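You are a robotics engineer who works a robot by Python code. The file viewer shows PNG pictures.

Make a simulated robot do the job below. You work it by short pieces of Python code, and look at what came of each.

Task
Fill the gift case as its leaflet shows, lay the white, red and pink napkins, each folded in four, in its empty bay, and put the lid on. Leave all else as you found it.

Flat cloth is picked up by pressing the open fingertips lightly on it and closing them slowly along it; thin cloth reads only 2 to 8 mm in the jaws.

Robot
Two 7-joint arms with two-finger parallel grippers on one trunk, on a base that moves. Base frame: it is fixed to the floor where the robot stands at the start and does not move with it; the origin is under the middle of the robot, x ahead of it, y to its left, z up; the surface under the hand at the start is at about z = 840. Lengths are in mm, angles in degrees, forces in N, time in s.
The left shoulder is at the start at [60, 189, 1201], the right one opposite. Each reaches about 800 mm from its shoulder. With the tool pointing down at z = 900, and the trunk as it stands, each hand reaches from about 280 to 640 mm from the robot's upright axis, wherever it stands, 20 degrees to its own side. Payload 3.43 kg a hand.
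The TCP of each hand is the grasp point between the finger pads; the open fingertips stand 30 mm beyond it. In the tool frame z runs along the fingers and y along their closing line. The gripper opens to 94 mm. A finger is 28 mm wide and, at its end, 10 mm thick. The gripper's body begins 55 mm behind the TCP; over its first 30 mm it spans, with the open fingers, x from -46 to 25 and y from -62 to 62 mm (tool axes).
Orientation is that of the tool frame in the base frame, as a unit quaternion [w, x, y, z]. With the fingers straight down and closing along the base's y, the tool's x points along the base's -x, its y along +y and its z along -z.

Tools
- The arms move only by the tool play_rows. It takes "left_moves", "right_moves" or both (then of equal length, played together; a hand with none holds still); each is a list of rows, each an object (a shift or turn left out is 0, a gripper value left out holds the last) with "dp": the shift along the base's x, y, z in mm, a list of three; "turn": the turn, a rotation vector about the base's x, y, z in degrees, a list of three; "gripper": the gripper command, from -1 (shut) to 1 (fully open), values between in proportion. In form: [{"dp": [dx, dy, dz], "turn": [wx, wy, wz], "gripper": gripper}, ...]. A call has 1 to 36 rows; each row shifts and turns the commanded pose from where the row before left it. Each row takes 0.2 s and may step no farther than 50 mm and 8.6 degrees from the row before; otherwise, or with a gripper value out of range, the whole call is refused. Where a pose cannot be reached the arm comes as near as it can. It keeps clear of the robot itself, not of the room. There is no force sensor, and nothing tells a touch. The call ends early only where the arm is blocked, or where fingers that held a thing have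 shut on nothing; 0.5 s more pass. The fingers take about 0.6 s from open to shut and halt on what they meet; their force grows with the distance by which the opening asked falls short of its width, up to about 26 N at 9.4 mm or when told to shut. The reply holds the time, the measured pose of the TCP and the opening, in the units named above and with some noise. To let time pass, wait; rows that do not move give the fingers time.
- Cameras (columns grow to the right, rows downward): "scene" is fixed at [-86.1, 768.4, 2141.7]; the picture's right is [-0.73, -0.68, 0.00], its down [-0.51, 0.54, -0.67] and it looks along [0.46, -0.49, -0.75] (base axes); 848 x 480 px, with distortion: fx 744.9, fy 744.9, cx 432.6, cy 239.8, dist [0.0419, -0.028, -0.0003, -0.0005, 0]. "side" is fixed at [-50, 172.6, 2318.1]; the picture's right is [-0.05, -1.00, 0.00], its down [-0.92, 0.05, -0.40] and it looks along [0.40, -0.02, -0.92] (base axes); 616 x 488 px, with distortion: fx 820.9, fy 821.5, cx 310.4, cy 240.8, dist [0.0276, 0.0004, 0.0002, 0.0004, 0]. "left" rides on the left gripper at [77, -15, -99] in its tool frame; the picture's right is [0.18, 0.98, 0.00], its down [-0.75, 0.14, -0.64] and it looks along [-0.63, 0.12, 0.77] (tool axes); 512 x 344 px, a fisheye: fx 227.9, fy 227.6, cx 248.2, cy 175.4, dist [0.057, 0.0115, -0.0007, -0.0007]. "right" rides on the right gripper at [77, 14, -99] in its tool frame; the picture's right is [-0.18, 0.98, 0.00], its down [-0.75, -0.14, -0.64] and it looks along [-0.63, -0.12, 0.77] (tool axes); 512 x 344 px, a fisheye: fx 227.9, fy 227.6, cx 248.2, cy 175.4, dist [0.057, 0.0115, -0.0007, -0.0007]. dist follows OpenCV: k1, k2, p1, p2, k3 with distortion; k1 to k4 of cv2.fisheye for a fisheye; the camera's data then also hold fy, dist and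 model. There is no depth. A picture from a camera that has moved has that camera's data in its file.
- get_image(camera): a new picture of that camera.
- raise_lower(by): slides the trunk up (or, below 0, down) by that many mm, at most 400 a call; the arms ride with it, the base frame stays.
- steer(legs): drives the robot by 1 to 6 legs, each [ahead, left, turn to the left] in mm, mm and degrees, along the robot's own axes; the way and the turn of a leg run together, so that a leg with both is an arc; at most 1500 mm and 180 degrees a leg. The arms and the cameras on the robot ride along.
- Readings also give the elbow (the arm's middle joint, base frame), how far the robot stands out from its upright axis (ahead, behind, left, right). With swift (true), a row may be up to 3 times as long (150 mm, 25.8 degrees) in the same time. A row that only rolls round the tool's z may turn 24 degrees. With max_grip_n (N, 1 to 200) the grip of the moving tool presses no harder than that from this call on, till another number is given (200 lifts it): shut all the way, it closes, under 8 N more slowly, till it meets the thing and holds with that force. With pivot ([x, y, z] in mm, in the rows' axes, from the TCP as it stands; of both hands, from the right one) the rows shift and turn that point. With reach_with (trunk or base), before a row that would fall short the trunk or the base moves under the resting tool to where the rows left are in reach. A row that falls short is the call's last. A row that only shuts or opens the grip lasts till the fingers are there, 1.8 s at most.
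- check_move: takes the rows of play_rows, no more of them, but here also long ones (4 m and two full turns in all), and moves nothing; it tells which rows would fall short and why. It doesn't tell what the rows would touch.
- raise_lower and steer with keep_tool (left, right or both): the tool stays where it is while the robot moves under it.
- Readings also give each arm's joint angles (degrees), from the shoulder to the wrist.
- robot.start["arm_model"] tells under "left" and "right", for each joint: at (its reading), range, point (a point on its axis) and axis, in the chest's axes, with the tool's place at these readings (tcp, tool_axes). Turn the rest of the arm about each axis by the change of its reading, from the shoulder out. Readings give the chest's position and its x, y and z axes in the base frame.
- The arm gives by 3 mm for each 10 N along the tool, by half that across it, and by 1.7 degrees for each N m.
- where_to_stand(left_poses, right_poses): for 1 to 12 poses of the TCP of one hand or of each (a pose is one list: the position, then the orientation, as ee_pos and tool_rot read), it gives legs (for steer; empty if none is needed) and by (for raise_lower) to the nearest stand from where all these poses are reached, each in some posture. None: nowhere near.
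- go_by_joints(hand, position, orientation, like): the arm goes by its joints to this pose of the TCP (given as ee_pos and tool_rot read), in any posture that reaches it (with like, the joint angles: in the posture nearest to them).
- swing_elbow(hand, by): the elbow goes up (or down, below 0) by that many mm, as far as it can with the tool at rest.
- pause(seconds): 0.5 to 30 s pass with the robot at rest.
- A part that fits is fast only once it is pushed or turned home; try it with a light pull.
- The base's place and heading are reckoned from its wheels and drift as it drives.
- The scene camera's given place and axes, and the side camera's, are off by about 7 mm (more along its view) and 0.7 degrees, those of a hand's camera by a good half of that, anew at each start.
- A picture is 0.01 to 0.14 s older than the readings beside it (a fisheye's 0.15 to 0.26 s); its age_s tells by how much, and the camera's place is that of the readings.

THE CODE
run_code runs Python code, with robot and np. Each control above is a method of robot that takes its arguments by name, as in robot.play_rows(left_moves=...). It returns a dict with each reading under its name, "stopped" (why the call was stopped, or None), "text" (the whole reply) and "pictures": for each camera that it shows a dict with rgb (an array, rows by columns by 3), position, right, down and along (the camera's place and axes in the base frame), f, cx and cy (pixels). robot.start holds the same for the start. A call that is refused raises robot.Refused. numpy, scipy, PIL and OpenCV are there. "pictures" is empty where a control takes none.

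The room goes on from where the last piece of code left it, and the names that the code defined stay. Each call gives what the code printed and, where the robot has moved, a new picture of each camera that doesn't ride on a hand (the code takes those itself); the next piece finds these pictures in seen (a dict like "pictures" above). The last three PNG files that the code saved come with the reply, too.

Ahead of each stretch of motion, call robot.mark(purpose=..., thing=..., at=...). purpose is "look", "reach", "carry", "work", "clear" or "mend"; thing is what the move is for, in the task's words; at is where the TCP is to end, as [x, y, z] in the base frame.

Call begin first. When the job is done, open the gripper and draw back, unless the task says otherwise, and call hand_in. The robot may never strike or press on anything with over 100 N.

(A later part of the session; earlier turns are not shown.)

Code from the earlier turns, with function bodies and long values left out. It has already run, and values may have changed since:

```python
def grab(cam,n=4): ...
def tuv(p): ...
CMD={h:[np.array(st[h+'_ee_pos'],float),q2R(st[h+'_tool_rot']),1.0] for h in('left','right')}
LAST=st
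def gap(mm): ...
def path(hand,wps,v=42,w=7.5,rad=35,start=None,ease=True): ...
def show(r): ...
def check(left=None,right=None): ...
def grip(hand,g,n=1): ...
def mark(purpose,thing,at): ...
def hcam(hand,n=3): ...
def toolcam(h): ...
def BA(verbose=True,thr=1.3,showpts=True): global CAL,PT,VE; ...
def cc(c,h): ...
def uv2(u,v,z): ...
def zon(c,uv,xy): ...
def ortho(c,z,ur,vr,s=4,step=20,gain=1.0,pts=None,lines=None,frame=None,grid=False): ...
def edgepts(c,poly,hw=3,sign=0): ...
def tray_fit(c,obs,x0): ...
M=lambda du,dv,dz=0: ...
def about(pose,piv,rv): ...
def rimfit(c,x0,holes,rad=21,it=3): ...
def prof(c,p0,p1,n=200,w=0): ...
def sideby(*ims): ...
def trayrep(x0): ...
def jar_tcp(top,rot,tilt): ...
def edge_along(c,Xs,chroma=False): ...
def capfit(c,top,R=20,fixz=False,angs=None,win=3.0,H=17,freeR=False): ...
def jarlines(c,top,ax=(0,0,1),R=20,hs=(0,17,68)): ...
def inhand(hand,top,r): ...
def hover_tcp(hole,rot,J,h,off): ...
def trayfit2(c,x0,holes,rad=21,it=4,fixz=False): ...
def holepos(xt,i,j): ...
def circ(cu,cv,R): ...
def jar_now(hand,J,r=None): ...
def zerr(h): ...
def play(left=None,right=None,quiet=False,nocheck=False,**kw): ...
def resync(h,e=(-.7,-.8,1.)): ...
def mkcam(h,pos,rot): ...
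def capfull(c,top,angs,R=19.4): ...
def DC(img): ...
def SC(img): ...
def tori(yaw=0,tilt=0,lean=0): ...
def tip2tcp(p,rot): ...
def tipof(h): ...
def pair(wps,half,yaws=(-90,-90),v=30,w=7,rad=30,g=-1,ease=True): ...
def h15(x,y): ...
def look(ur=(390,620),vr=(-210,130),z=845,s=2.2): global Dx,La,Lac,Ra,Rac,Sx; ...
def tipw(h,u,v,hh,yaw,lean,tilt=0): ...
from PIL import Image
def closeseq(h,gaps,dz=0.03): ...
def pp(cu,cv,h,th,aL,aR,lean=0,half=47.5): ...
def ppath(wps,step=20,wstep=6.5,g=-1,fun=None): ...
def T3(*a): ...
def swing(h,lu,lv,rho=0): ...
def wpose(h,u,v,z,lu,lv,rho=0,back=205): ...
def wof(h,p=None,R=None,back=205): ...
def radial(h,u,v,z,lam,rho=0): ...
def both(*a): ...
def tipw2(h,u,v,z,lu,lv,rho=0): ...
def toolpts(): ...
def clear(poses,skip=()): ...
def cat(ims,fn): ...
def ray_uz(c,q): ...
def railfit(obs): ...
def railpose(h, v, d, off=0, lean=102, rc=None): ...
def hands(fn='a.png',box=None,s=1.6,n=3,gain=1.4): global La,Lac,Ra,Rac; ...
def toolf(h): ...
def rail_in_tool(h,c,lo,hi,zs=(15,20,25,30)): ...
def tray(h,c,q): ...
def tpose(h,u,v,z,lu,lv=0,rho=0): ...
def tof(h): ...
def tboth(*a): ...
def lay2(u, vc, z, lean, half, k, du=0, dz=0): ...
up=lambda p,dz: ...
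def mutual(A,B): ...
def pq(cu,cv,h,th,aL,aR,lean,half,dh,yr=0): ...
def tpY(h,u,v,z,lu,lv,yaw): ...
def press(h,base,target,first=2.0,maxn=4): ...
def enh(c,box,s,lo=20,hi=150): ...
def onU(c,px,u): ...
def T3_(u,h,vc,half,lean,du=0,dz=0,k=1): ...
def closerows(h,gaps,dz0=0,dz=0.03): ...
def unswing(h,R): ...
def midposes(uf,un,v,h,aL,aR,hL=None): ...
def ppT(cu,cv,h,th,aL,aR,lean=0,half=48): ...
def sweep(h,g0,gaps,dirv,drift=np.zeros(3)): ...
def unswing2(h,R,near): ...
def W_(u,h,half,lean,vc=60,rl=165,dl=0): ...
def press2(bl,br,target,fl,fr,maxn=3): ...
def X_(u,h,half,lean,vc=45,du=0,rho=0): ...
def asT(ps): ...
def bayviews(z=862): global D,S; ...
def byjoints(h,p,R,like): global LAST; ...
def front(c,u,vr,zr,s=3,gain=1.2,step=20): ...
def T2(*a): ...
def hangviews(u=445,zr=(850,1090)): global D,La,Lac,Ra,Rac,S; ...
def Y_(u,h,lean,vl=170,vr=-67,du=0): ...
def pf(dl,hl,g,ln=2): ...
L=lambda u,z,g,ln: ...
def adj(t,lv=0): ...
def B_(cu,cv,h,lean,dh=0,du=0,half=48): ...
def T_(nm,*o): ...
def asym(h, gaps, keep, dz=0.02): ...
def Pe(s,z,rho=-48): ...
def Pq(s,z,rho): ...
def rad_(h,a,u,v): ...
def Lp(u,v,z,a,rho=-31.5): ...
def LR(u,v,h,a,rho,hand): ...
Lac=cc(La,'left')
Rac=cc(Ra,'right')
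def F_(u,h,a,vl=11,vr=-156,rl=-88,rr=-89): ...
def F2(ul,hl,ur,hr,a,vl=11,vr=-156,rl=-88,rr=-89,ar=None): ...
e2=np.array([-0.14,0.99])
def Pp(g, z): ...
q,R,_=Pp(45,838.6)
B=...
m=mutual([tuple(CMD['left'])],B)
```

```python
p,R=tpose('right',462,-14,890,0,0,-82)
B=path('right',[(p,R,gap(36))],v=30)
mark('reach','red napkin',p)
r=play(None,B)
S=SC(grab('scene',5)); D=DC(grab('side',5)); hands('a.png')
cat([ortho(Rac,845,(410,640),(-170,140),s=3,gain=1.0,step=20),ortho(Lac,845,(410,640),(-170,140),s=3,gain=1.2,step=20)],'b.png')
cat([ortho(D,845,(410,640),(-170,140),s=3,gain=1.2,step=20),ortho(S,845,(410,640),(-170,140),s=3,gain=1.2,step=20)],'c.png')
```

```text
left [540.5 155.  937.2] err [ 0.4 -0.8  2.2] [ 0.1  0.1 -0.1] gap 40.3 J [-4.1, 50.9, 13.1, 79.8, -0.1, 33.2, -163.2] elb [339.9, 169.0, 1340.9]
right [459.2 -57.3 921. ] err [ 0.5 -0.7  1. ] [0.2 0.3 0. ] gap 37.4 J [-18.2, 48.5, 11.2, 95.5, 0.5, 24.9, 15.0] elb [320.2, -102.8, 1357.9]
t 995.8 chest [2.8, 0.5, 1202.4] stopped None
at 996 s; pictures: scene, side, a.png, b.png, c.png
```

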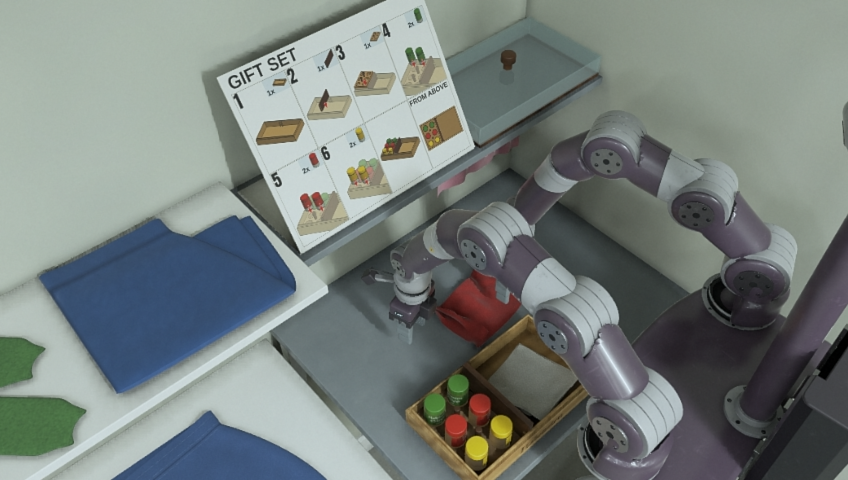

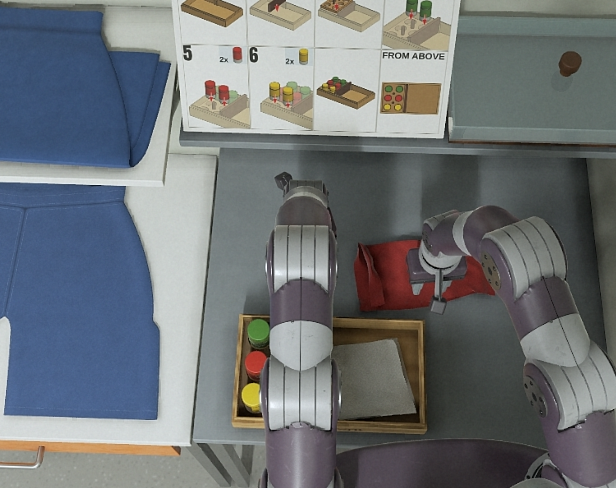

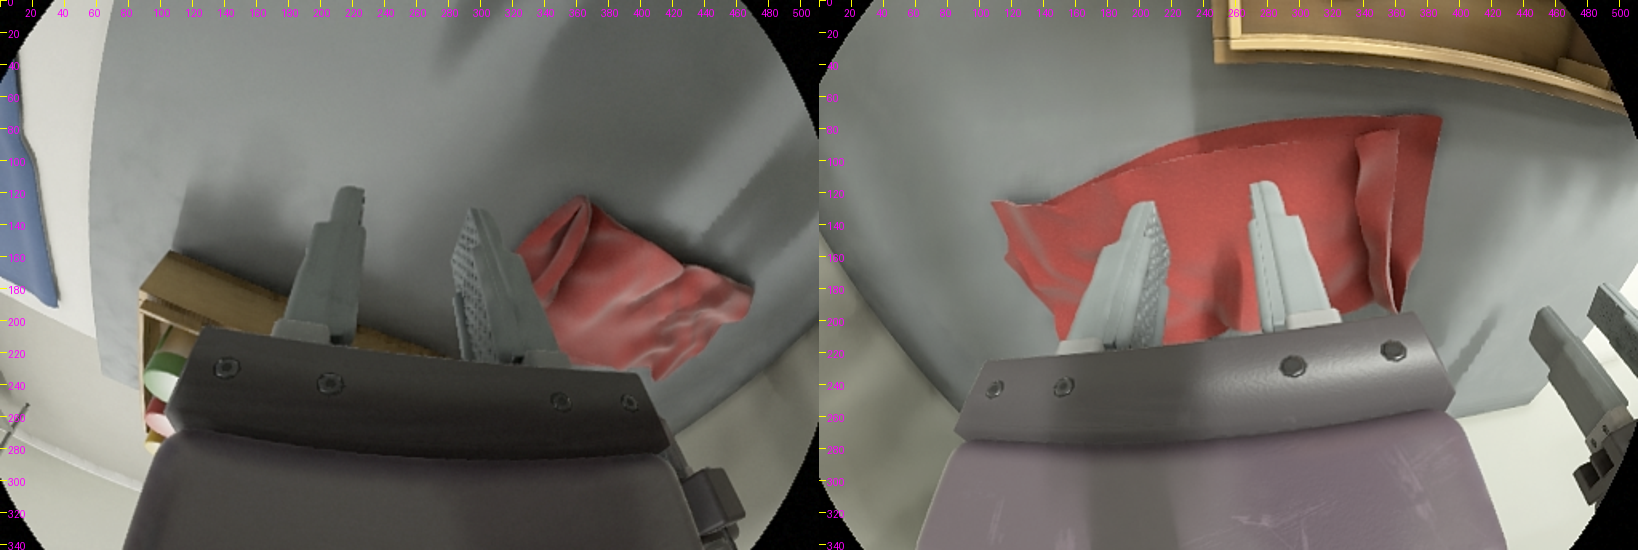

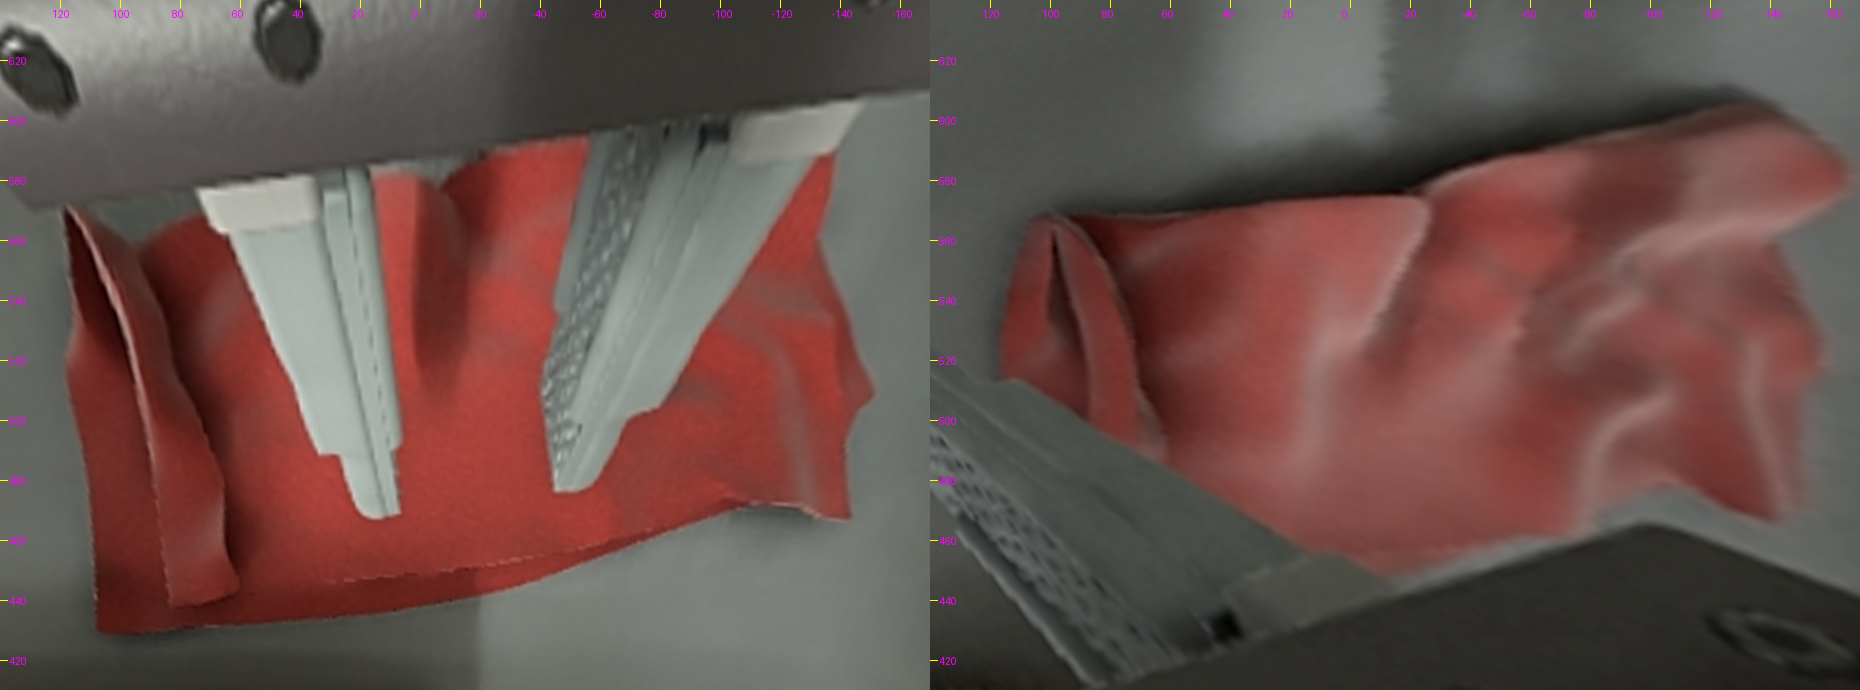

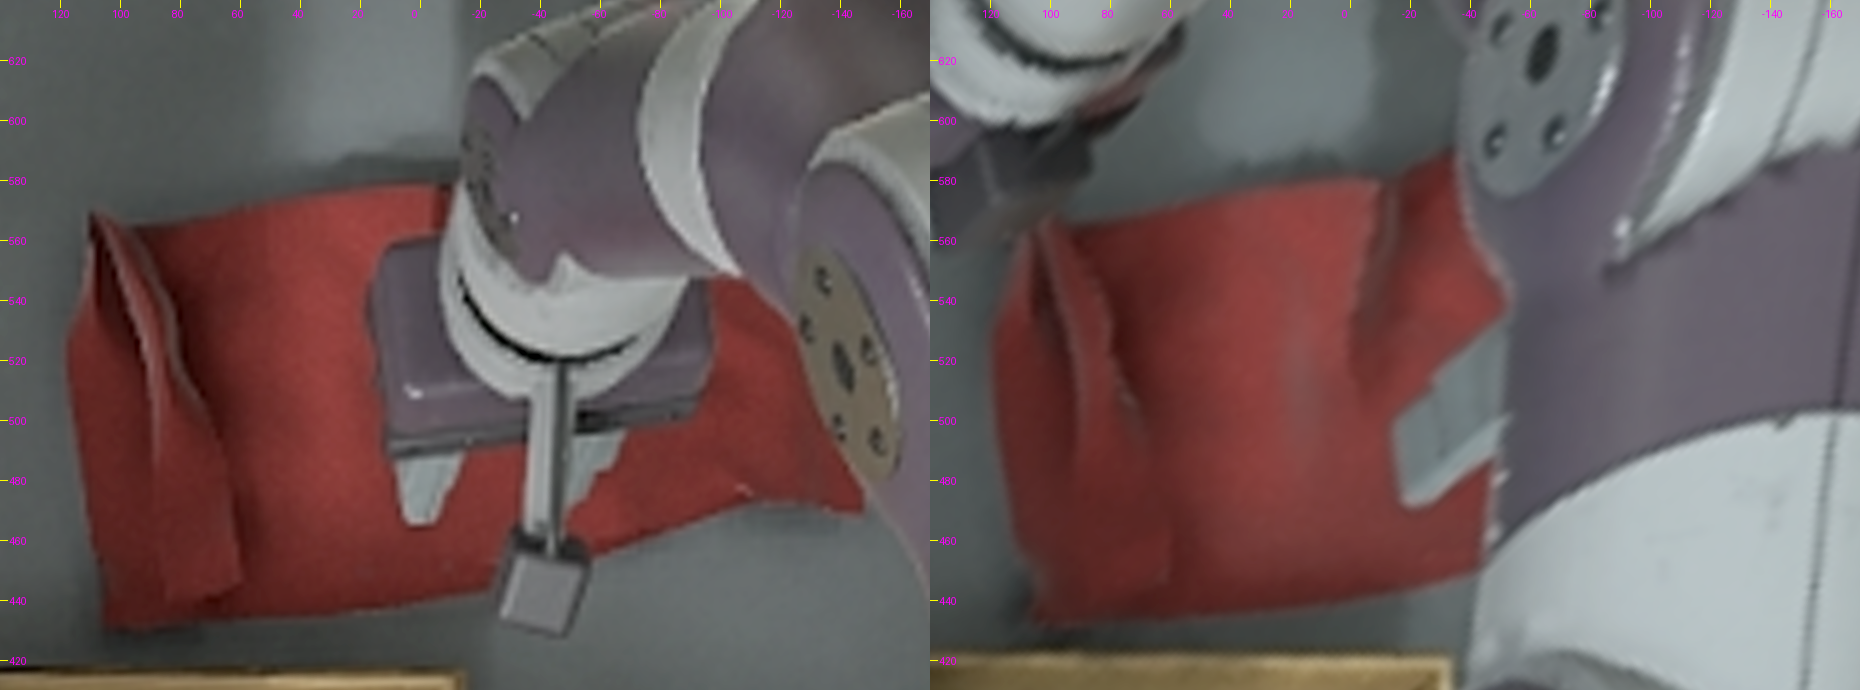

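```python
p,R=tpose('right',457.5,-20.5,843.5,9,1,-82)
p1,R1=tpose('right',458,-19,866,7,0.8,-82)
mark('reach','red napkin',p)
B=path('right',[(p1,R1,gap(38)),(p,R,gap(38))],v=20)
r=play(None,B,quiet=True,max_grip_n=25); base=zerr('right'); print(base)
r=play(None,[(p+M(0,0,-3.6),R,gap(38))],quiet=True); print(zerr('right')-base,LAST['right_ee_pos'][2])
mark('work','red napkin',CMD['right'][0])
r=play(None,closerows('right',[34.5,31,27.5,24]))
Ra=grab('right',4); Rac=cc(Ra,'right')
enh(Rac,(130,70,370,200),6,20,190).save('a.png')
ortho(Rac,845,(410,540),(-170,140),s=4,gain=1.0,step=10).save('b.png')
```

```text
0.7739001605741578
1.6000000000000227 871.9
left [540.2 155.1 937.3] err [ 0.1 -0.7  2.3] [ 0.1  0.1 -0.1] gap 40.3 J [-4.1, 50.4, 15.5, 77.9, -0.1, 33.2, -163.2] elb [341.1, 168.9, 1341.0]
right [449.7 -63.  871.7] err [ 0.8 -0.2  2.3] [0.3 0.  0.1] gap 23.8 J [-19.2, 48.8, 22.1, 95.9, -29.8, 5.1, 45.9] elb [324.9, -96.2, 1331.0]
t 999.7 chest [2.2, 0.5, 1206.4] stopped None
at 1000 s; pictures: scene, side, a.png, b.png
```

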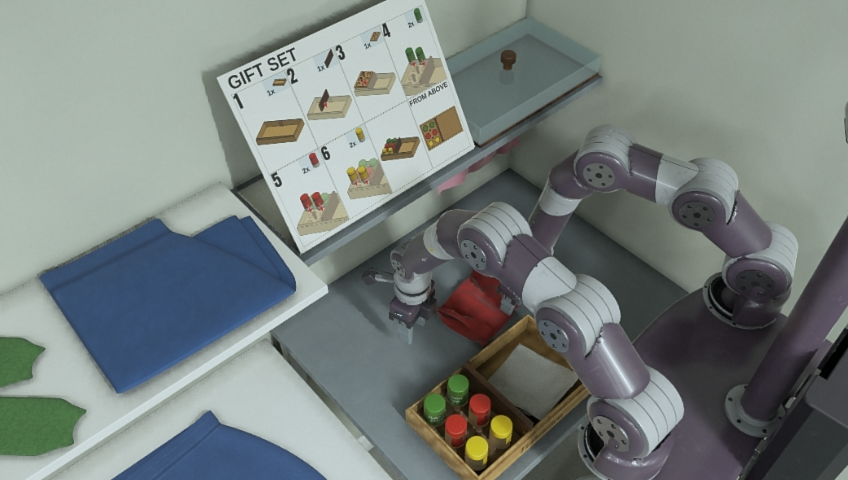

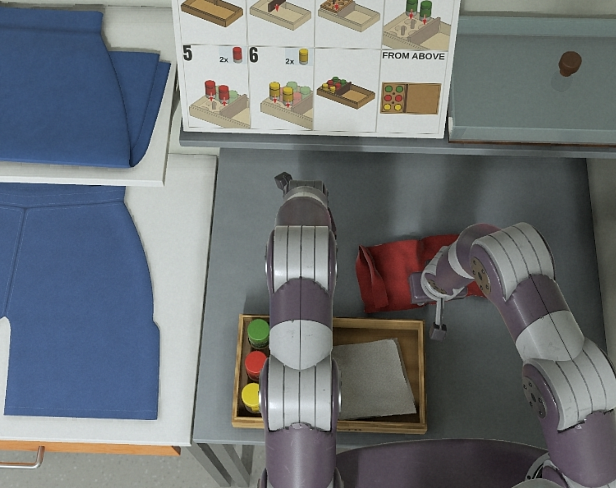

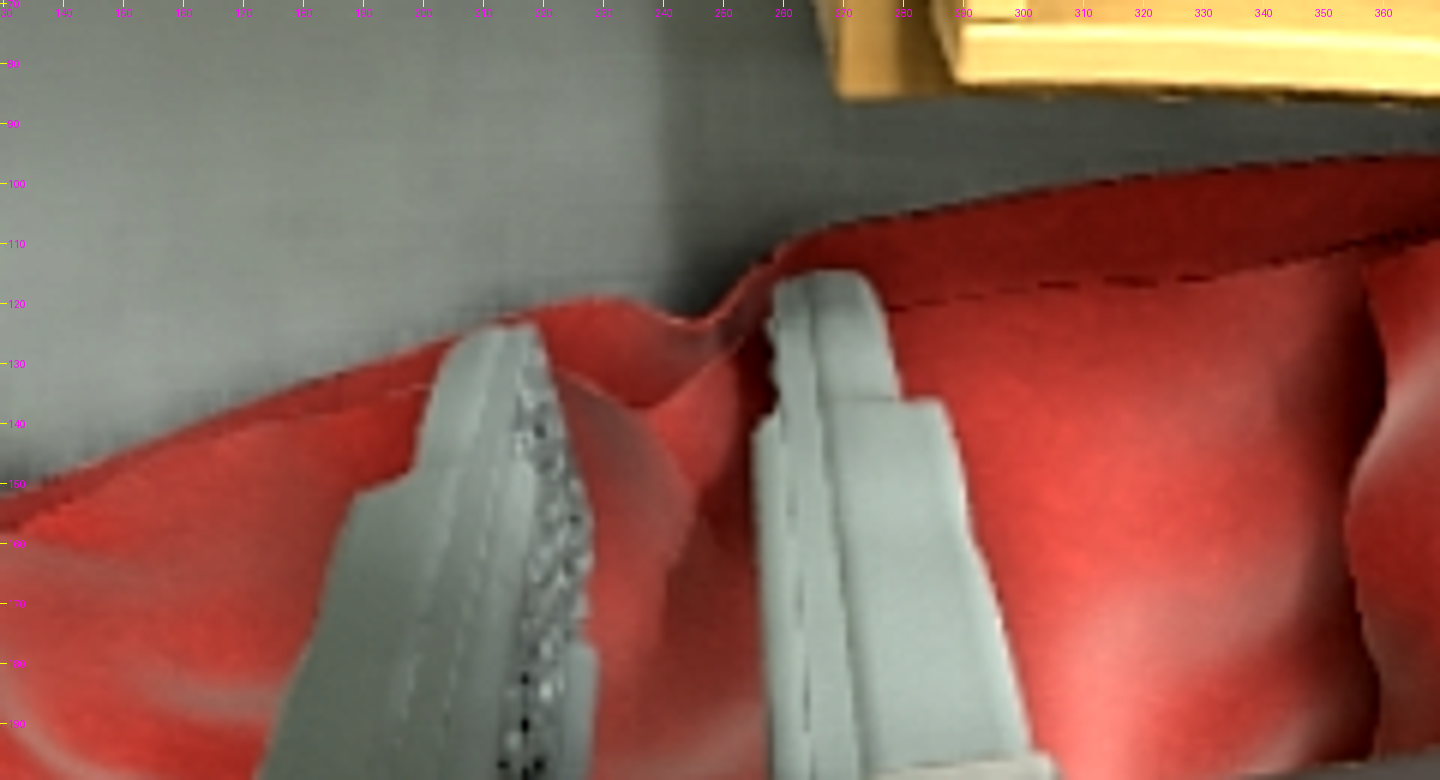

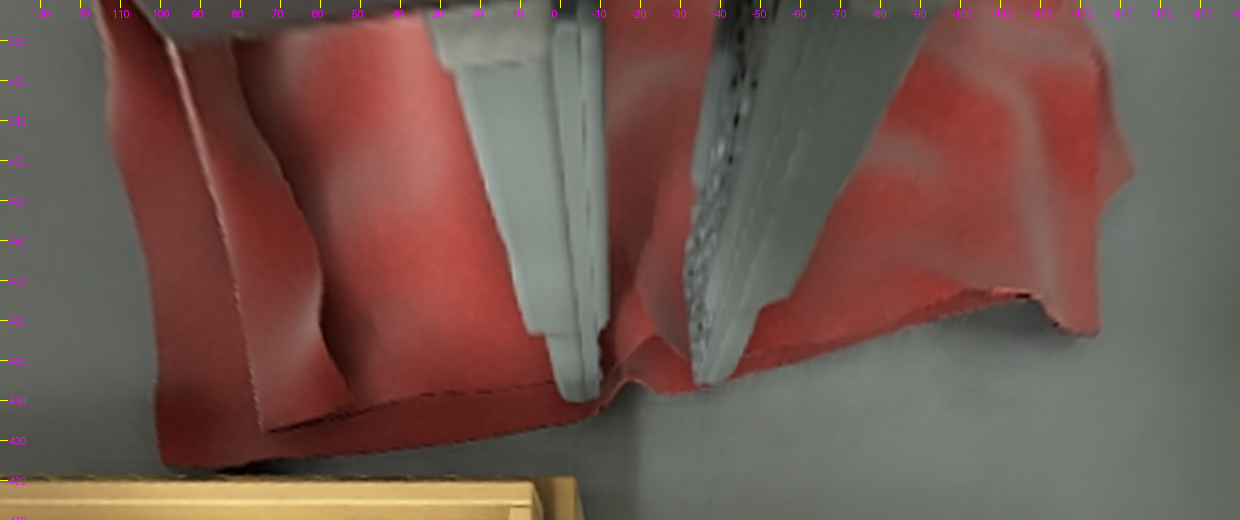

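```python
r=play(None,closerows('right',[20.5,17,13,-1,-1]))
cur=tuple(tof('left'))+tuple(tof('right')); print(np.round(cur,1))
w=[cur,(548,140,905,3,0,-76, 459,-20.5,847,13,9,-82),(565,50,893,3,-1,-82, 459,-20.5,847,14,10,-82),(571,-17,876,2.5,-1,-84, 459,-20.5,847,14,10,-82)]
A,B=ppath(w,step=34,wstep=6,fun=tboth)
A=[(p,R,gap(40)) for p,R,g in A]
t=check(A,B); m=mutual(A,B); print(len(A),t,m,clear(A),clear(B))
if 'every row' in t and min(m)>=20 and LAST['right_finger_gap']>2.5:
    mark('reach','red napkin',A[-1][0])
    r=play(A,B)
    S=SC(grab('scene',5)); D=DC(grab('side',5)); hands('a.png')
    cat([ortho(Lac,848,(480,640),(-170,140),s=3,gain=1.2,step=20),ortho(S,848,(480,640),(-170,140),s=3,gain=1.2,step=20)],'b.png')
```

```text
left [540.6 154.8 937.2] err [ 0.5 -1.   2.2] [ 0.1  0.1 -0.1] gap 40.3 J [-4.1, 50.3, 15.5, 78.0, -0.1, 33.2, -163.2] elb [341.1, 168.9, 1341.0]
right [449.6 -62.8 871.7] err [ 0.7 -0.   2.4] [0.2 0.1 0.1] gap 2.2 J [-19.3, 49.1, 21.6, 96.0, -29.6, 5.4, 45.8] elb [324.9, -96.2, 1331.0]
t 1001.5 chest [2.3, 0.3, 1206.4] stopped None
[525.  205.  905.    3.   -0.  -72.  457.5 -20.5 839.7   9.    1.  -82. ]
9 every row is in reach [87, 75, 62, 54, 57, 57, 54, 47, 44] {'shelf': (46, 2), 'leaflet': (61, 2), 'wshelf': (170, 0), 'wall': (259, 8), 'case': (103, 0), 'jars': (101, 0), 'table': (35, 8)} {'shelf': (140, 0), 'leaflet': (154, 0), 'wshelf': (411, 0), 'wall': (226, 5), 'case': (23, 4), 'jars': (146, 0), 'table': (0, 0)}
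at 1002 s; pictures: scene, side
```

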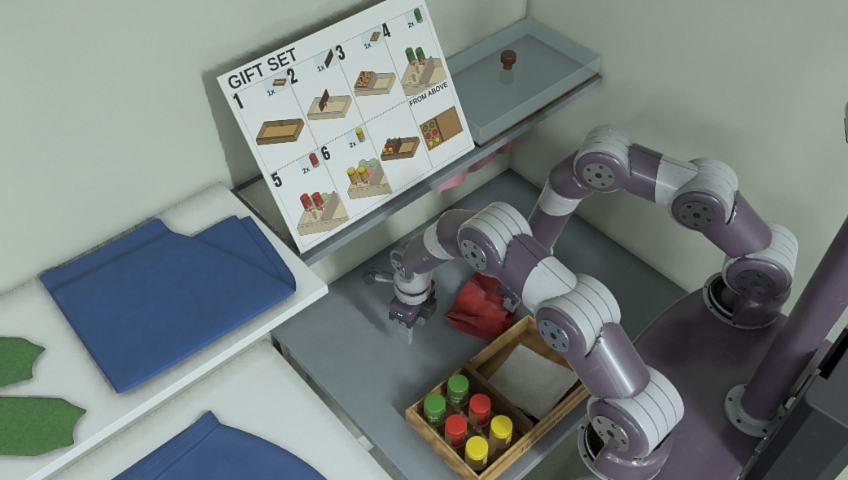

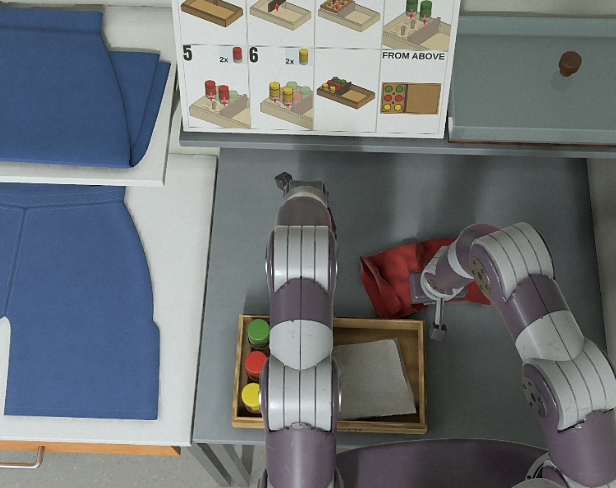

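```python
Ra=grab('right',6); Rac=cc(Ra,'right')
enh(Rac,(170,85,310,175),10,20,190).save('a.png')
ortho(Rac,845,(400,540),(-170,140),s=4,gain=1.0,step=10).save('b.png')
```

```text
at 1002 s; pictures: a.png, b.png
```

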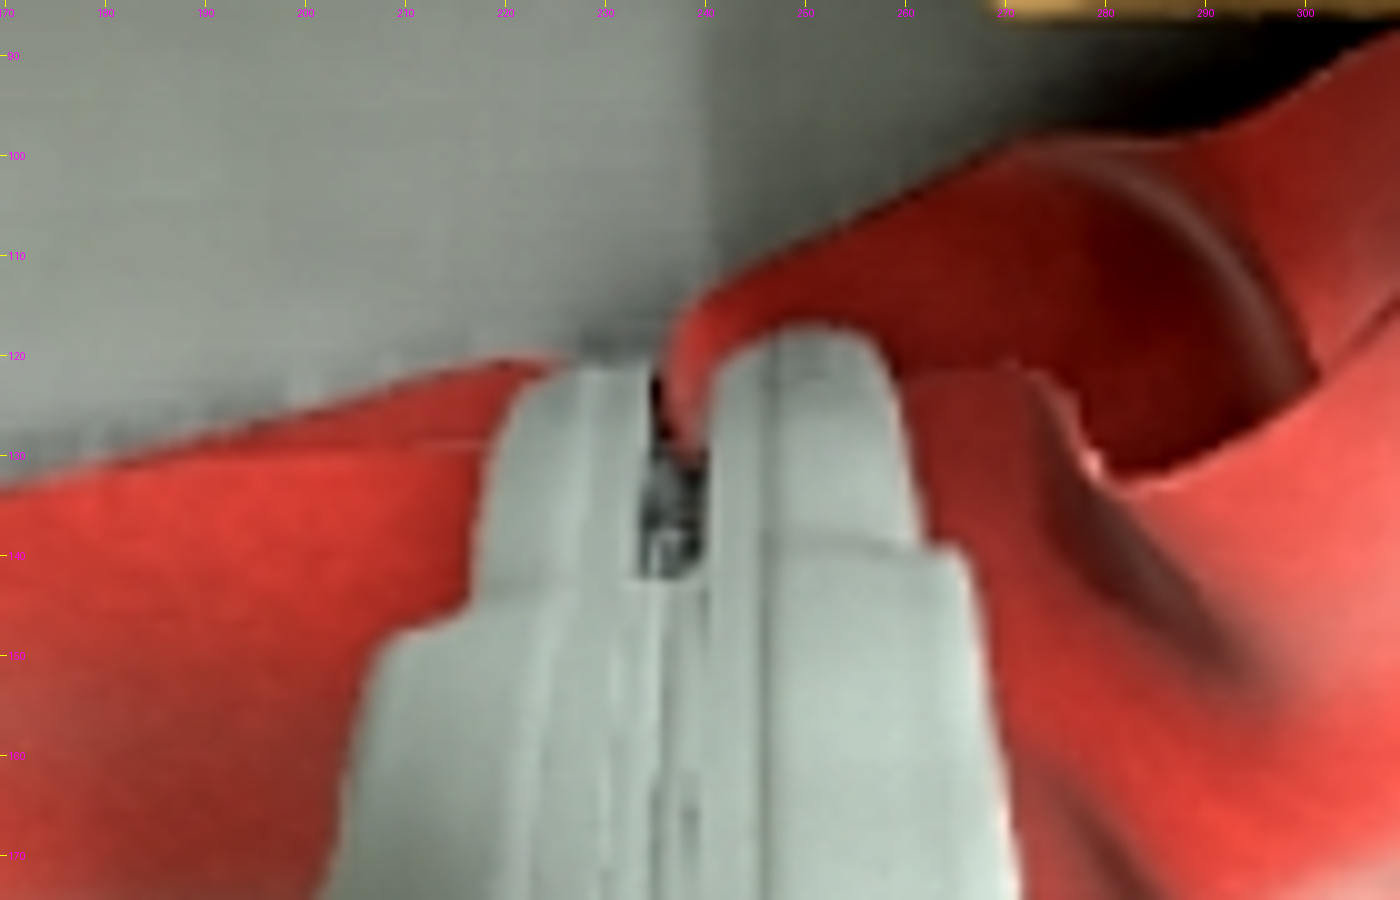

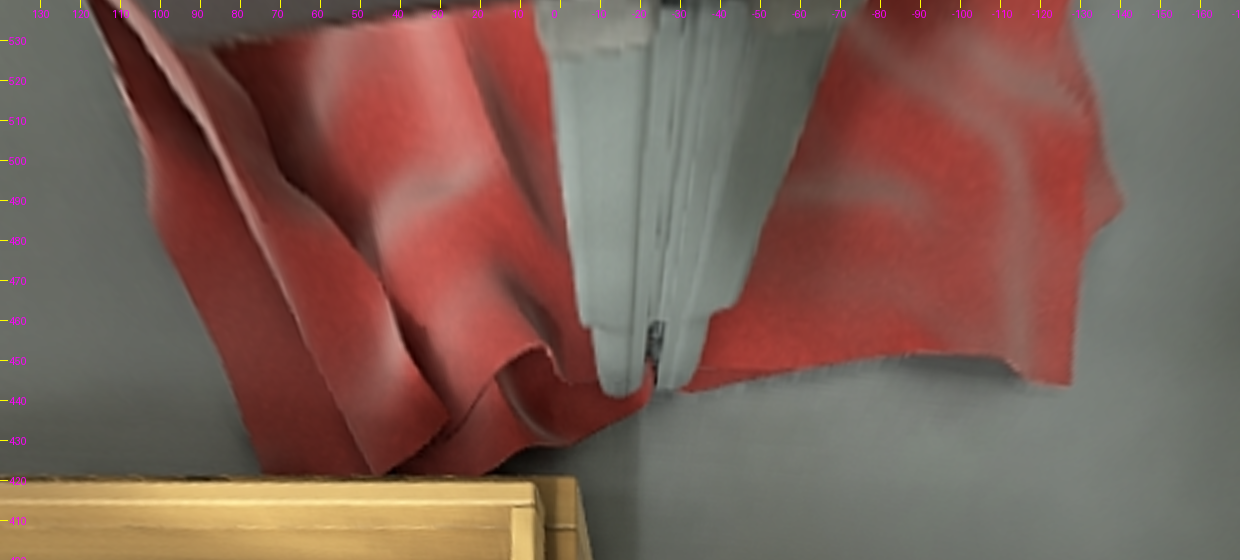

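```python
mark('reach','red napkin',A[-1][0])
r=play(A,B)
S=SC(grab('scene',5)); D=DC(grab('side',5)); hands('a.png')
cat([ortho(Lac,848,(480,640),(-170,140),s=3,gain=1.2,step=20),ortho(S,848,(480,640),(-170,140),s=3,gain=1.2,step=20)],'b.png')
```

```text
left [566.3 -69.4 908.1] err [ 0.6 -0.4  2.1] [ 0.2 -0.1  0.1] gap 40.3 J [-27.2, 75.3, 3.4, 46.9, -0.5, 51.6, -151.7] elb [341.2, 44.0, 1244.1]
right [447.8 -67.7 876.2] err [ 0.3 -0.4  0.5] [0.2 0.4 0. ] gap 2.2 J [-15.2, 44.2, 28.1, 99.4, -28.9, -9.3, 41.7] elb [323.0, -116.9, 1336.1]
t 1004.5 chest [3.0, -0.4, 1206.1] stopped None
at 1004 s; pictures: scene, side, a.png, b.png
```

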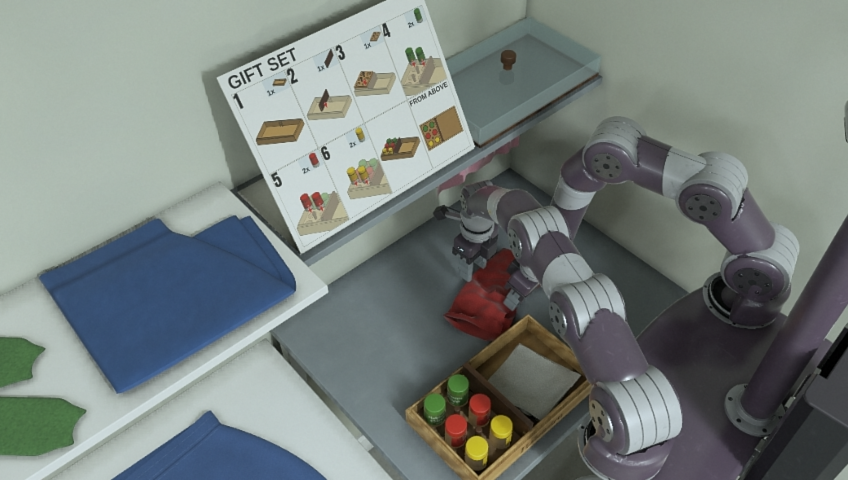

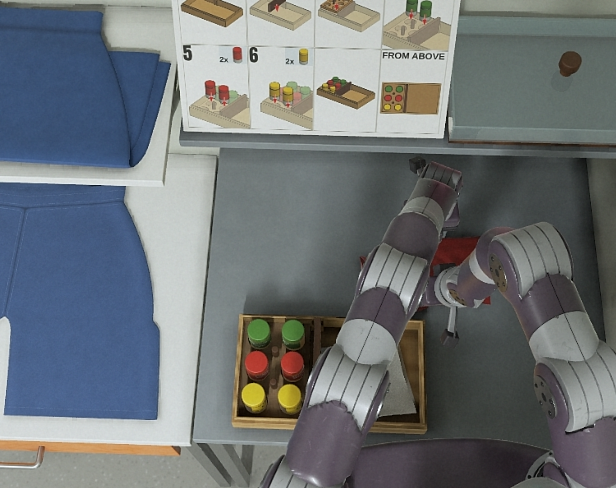

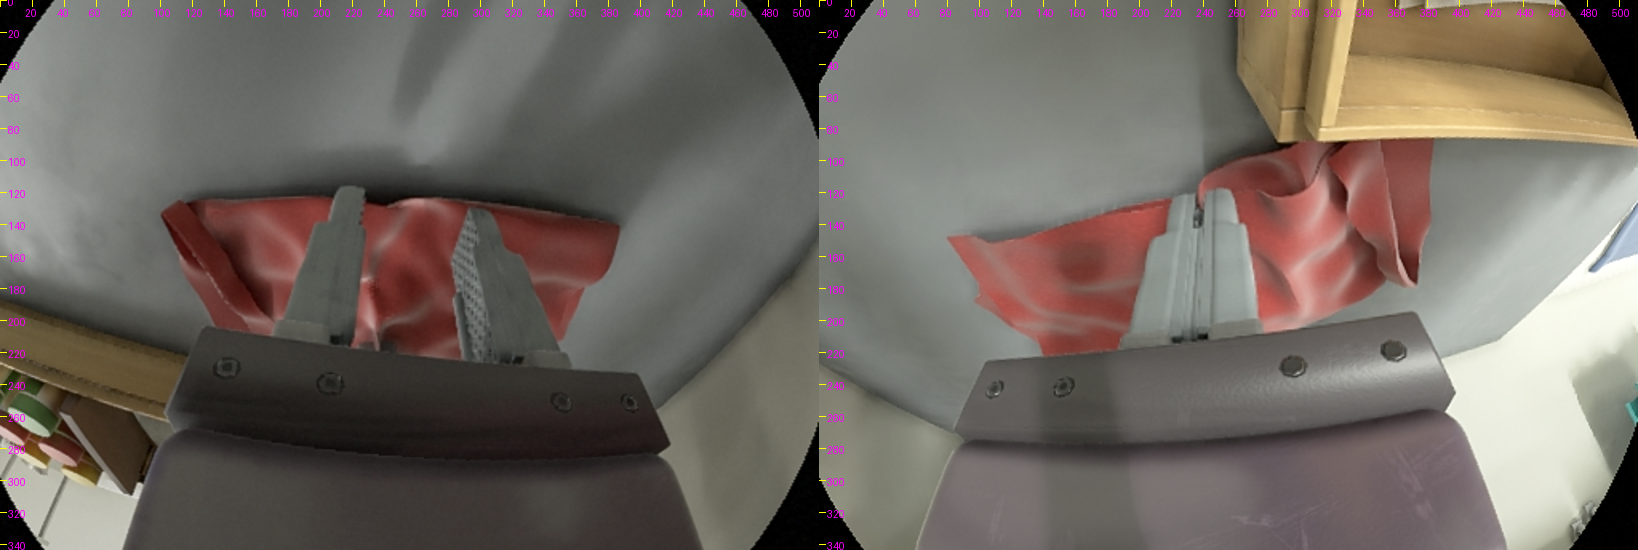

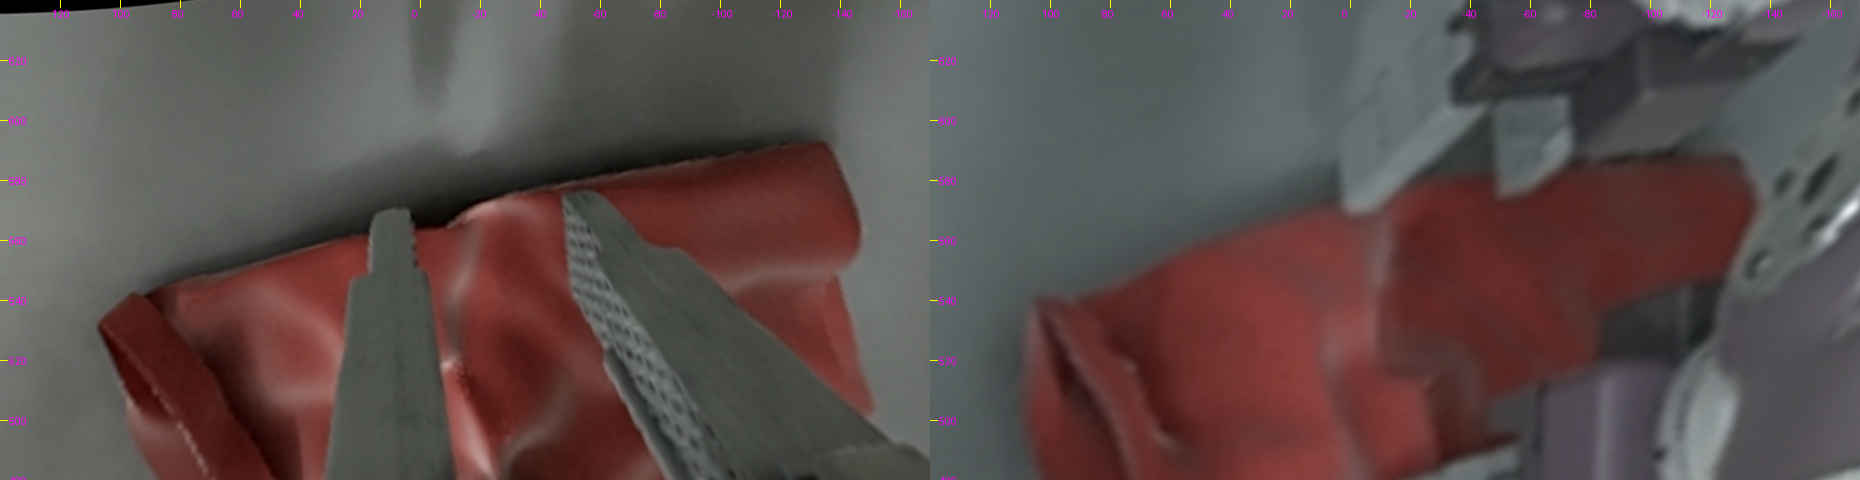

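```python
p,R=tpose('left',555,-19.5,846,1,0.2,-78)
p1,R1=tpose('left',557,-19,864,1.6,-0.3,-80)
A=path('left',[(p1,R1,gap(44)),(p,R,gap(44))],v=16)
print(mutual(A,[tuple(CMD['right'])]))
mark('reach','red napkin',p)
r=play(A,None,quiet=True,max_grip_n=25); base=zerr('left'); print(base,LAST['left_ee_pos'][2])
press('left',base,1.5,first=4.2,maxn=3)
La=grab('left',4); Lac=cc(La,'left'); im0=ortho(Lac,845,(500,610),(-170,140),s=4,gain=1.2,step=10)
mark('work','red napkin',CMD['left'][0])
r=play(closerows('left',[40.5,37,33.5,30,26.5]),None)
La=grab('left',4); Lac=cc(La,'left'); im1=ortho(Lac,845,(500,610),(-170,140),s=4,gain=1.2,step=10)
im=Image.new('RGB',(im0.width,im0.height*2)); im.paste(im0,(0,0)); im.paste(im1,(0,im0.height)); im.save('a.png')
enh(Lac,(180,90,340,190),9,20,170).save('b.png')
```

```text
[37, 27, 27, 25]
2.4047519062954734 878.4
left cmd 871.8 rep 875.1 over 0.9
left cmd 871.1 rep 874.8 over 1.29
left [551.  -70.9 875.3] err [ 0.7 -0.2  4.3] [-0.  -0.1 -0. ] gap 26.6 J [-28.1, 78.5, 4.4, 45.9, -0.8, 50.2, -144.7] elb [339.9, 39.0, 1224.1]
right [447.7 -67.7 876.4] err [ 0.2 -0.4  0.7] [ 0.1  0.2 -0.1] gap 2.2 J [-15.2, 44.2, 28.0, 99.4, -28.9, -9.3, 41.8] elb [323.0, -116.9, 1336.1]
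t 1008.7 chest [2.6, -0.5, 1206.1] stopped None
at 1009 s; pictures: scene, side, a.png, b.png
```

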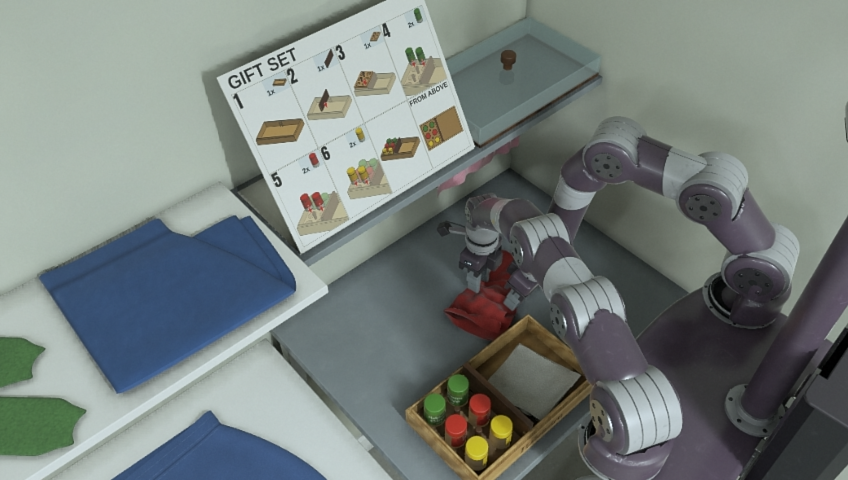

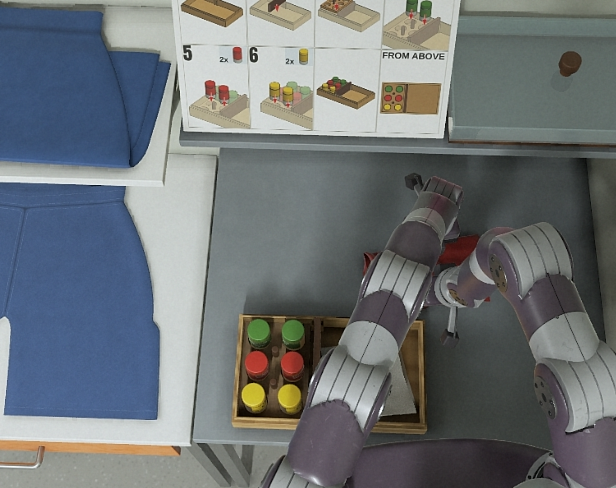

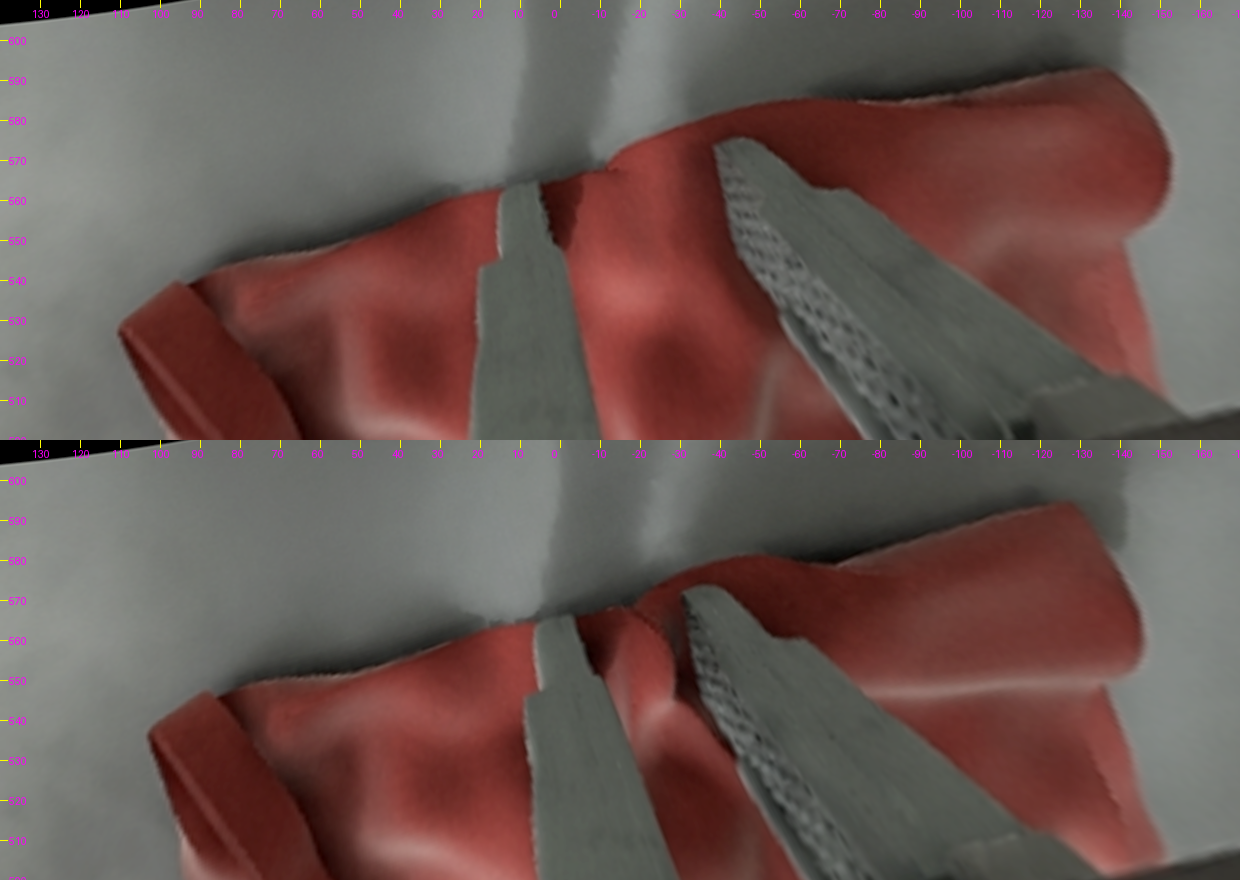

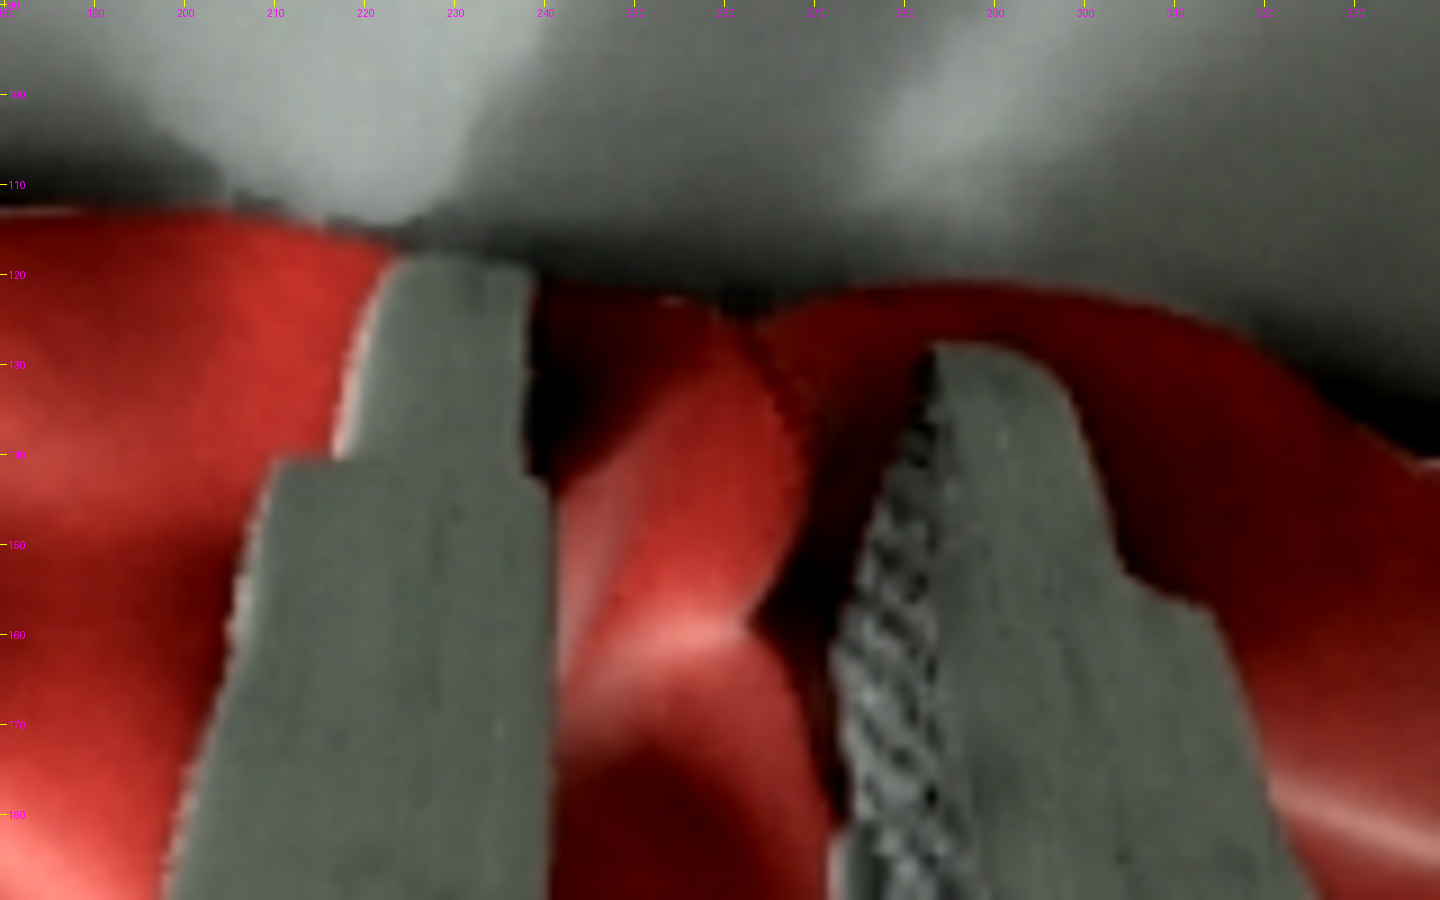

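```python
r=play(closerows('left',[23,19.5,16,12.5,-1,-1]),None)
La=grab('left',4); Lac=cc(La,'left'); im1=ortho(Lac,845,(500,610),(-170,140),s=4,gain=1.2,step=10); im1.save('a.png')
enh(Lac,(180,90,340,190),9,20,170).save('b.png')
print(np.round(asT(ppT(497,53,66,7,-1,15,7,49)),1)); print(np.round(tuple(tof('left'))+tuple(tof('right')),1))
```

```text
left [551.5 -71.  875.4] err [ 1.2 -0.3  4.6] [ 0.1 -0.  -0. ] gap 8.6 J [-28.1, 78.9, 4.1, 45.4, -0.9, 50.7, -144.6] elb [339.8, 39.0, 1221.9]
right [447.6 -67.7 876.4] err [ 0.1 -0.4  0.7] [ 0.1  0.2 -0.1] gap 2.2 J [-15.2, 44.2, 28.0, 99.4, -28.9, -9.3, 41.8] elb [323.0, -116.9, 1336.1]
t 1010.4 chest [2.1, -0.5, 1206.2] stopped None
[546.6  59.  909.5   6.   -0.1 -83.  447.4  51.  906.   21.9   1.9 -82.9]
[555.  -19.5 840.8   1.    0.2 -78.  459.  -20.5 847.   14.   10.  -82. ]
at 1011 s; pictures: scene, side, a.png, b.png
```

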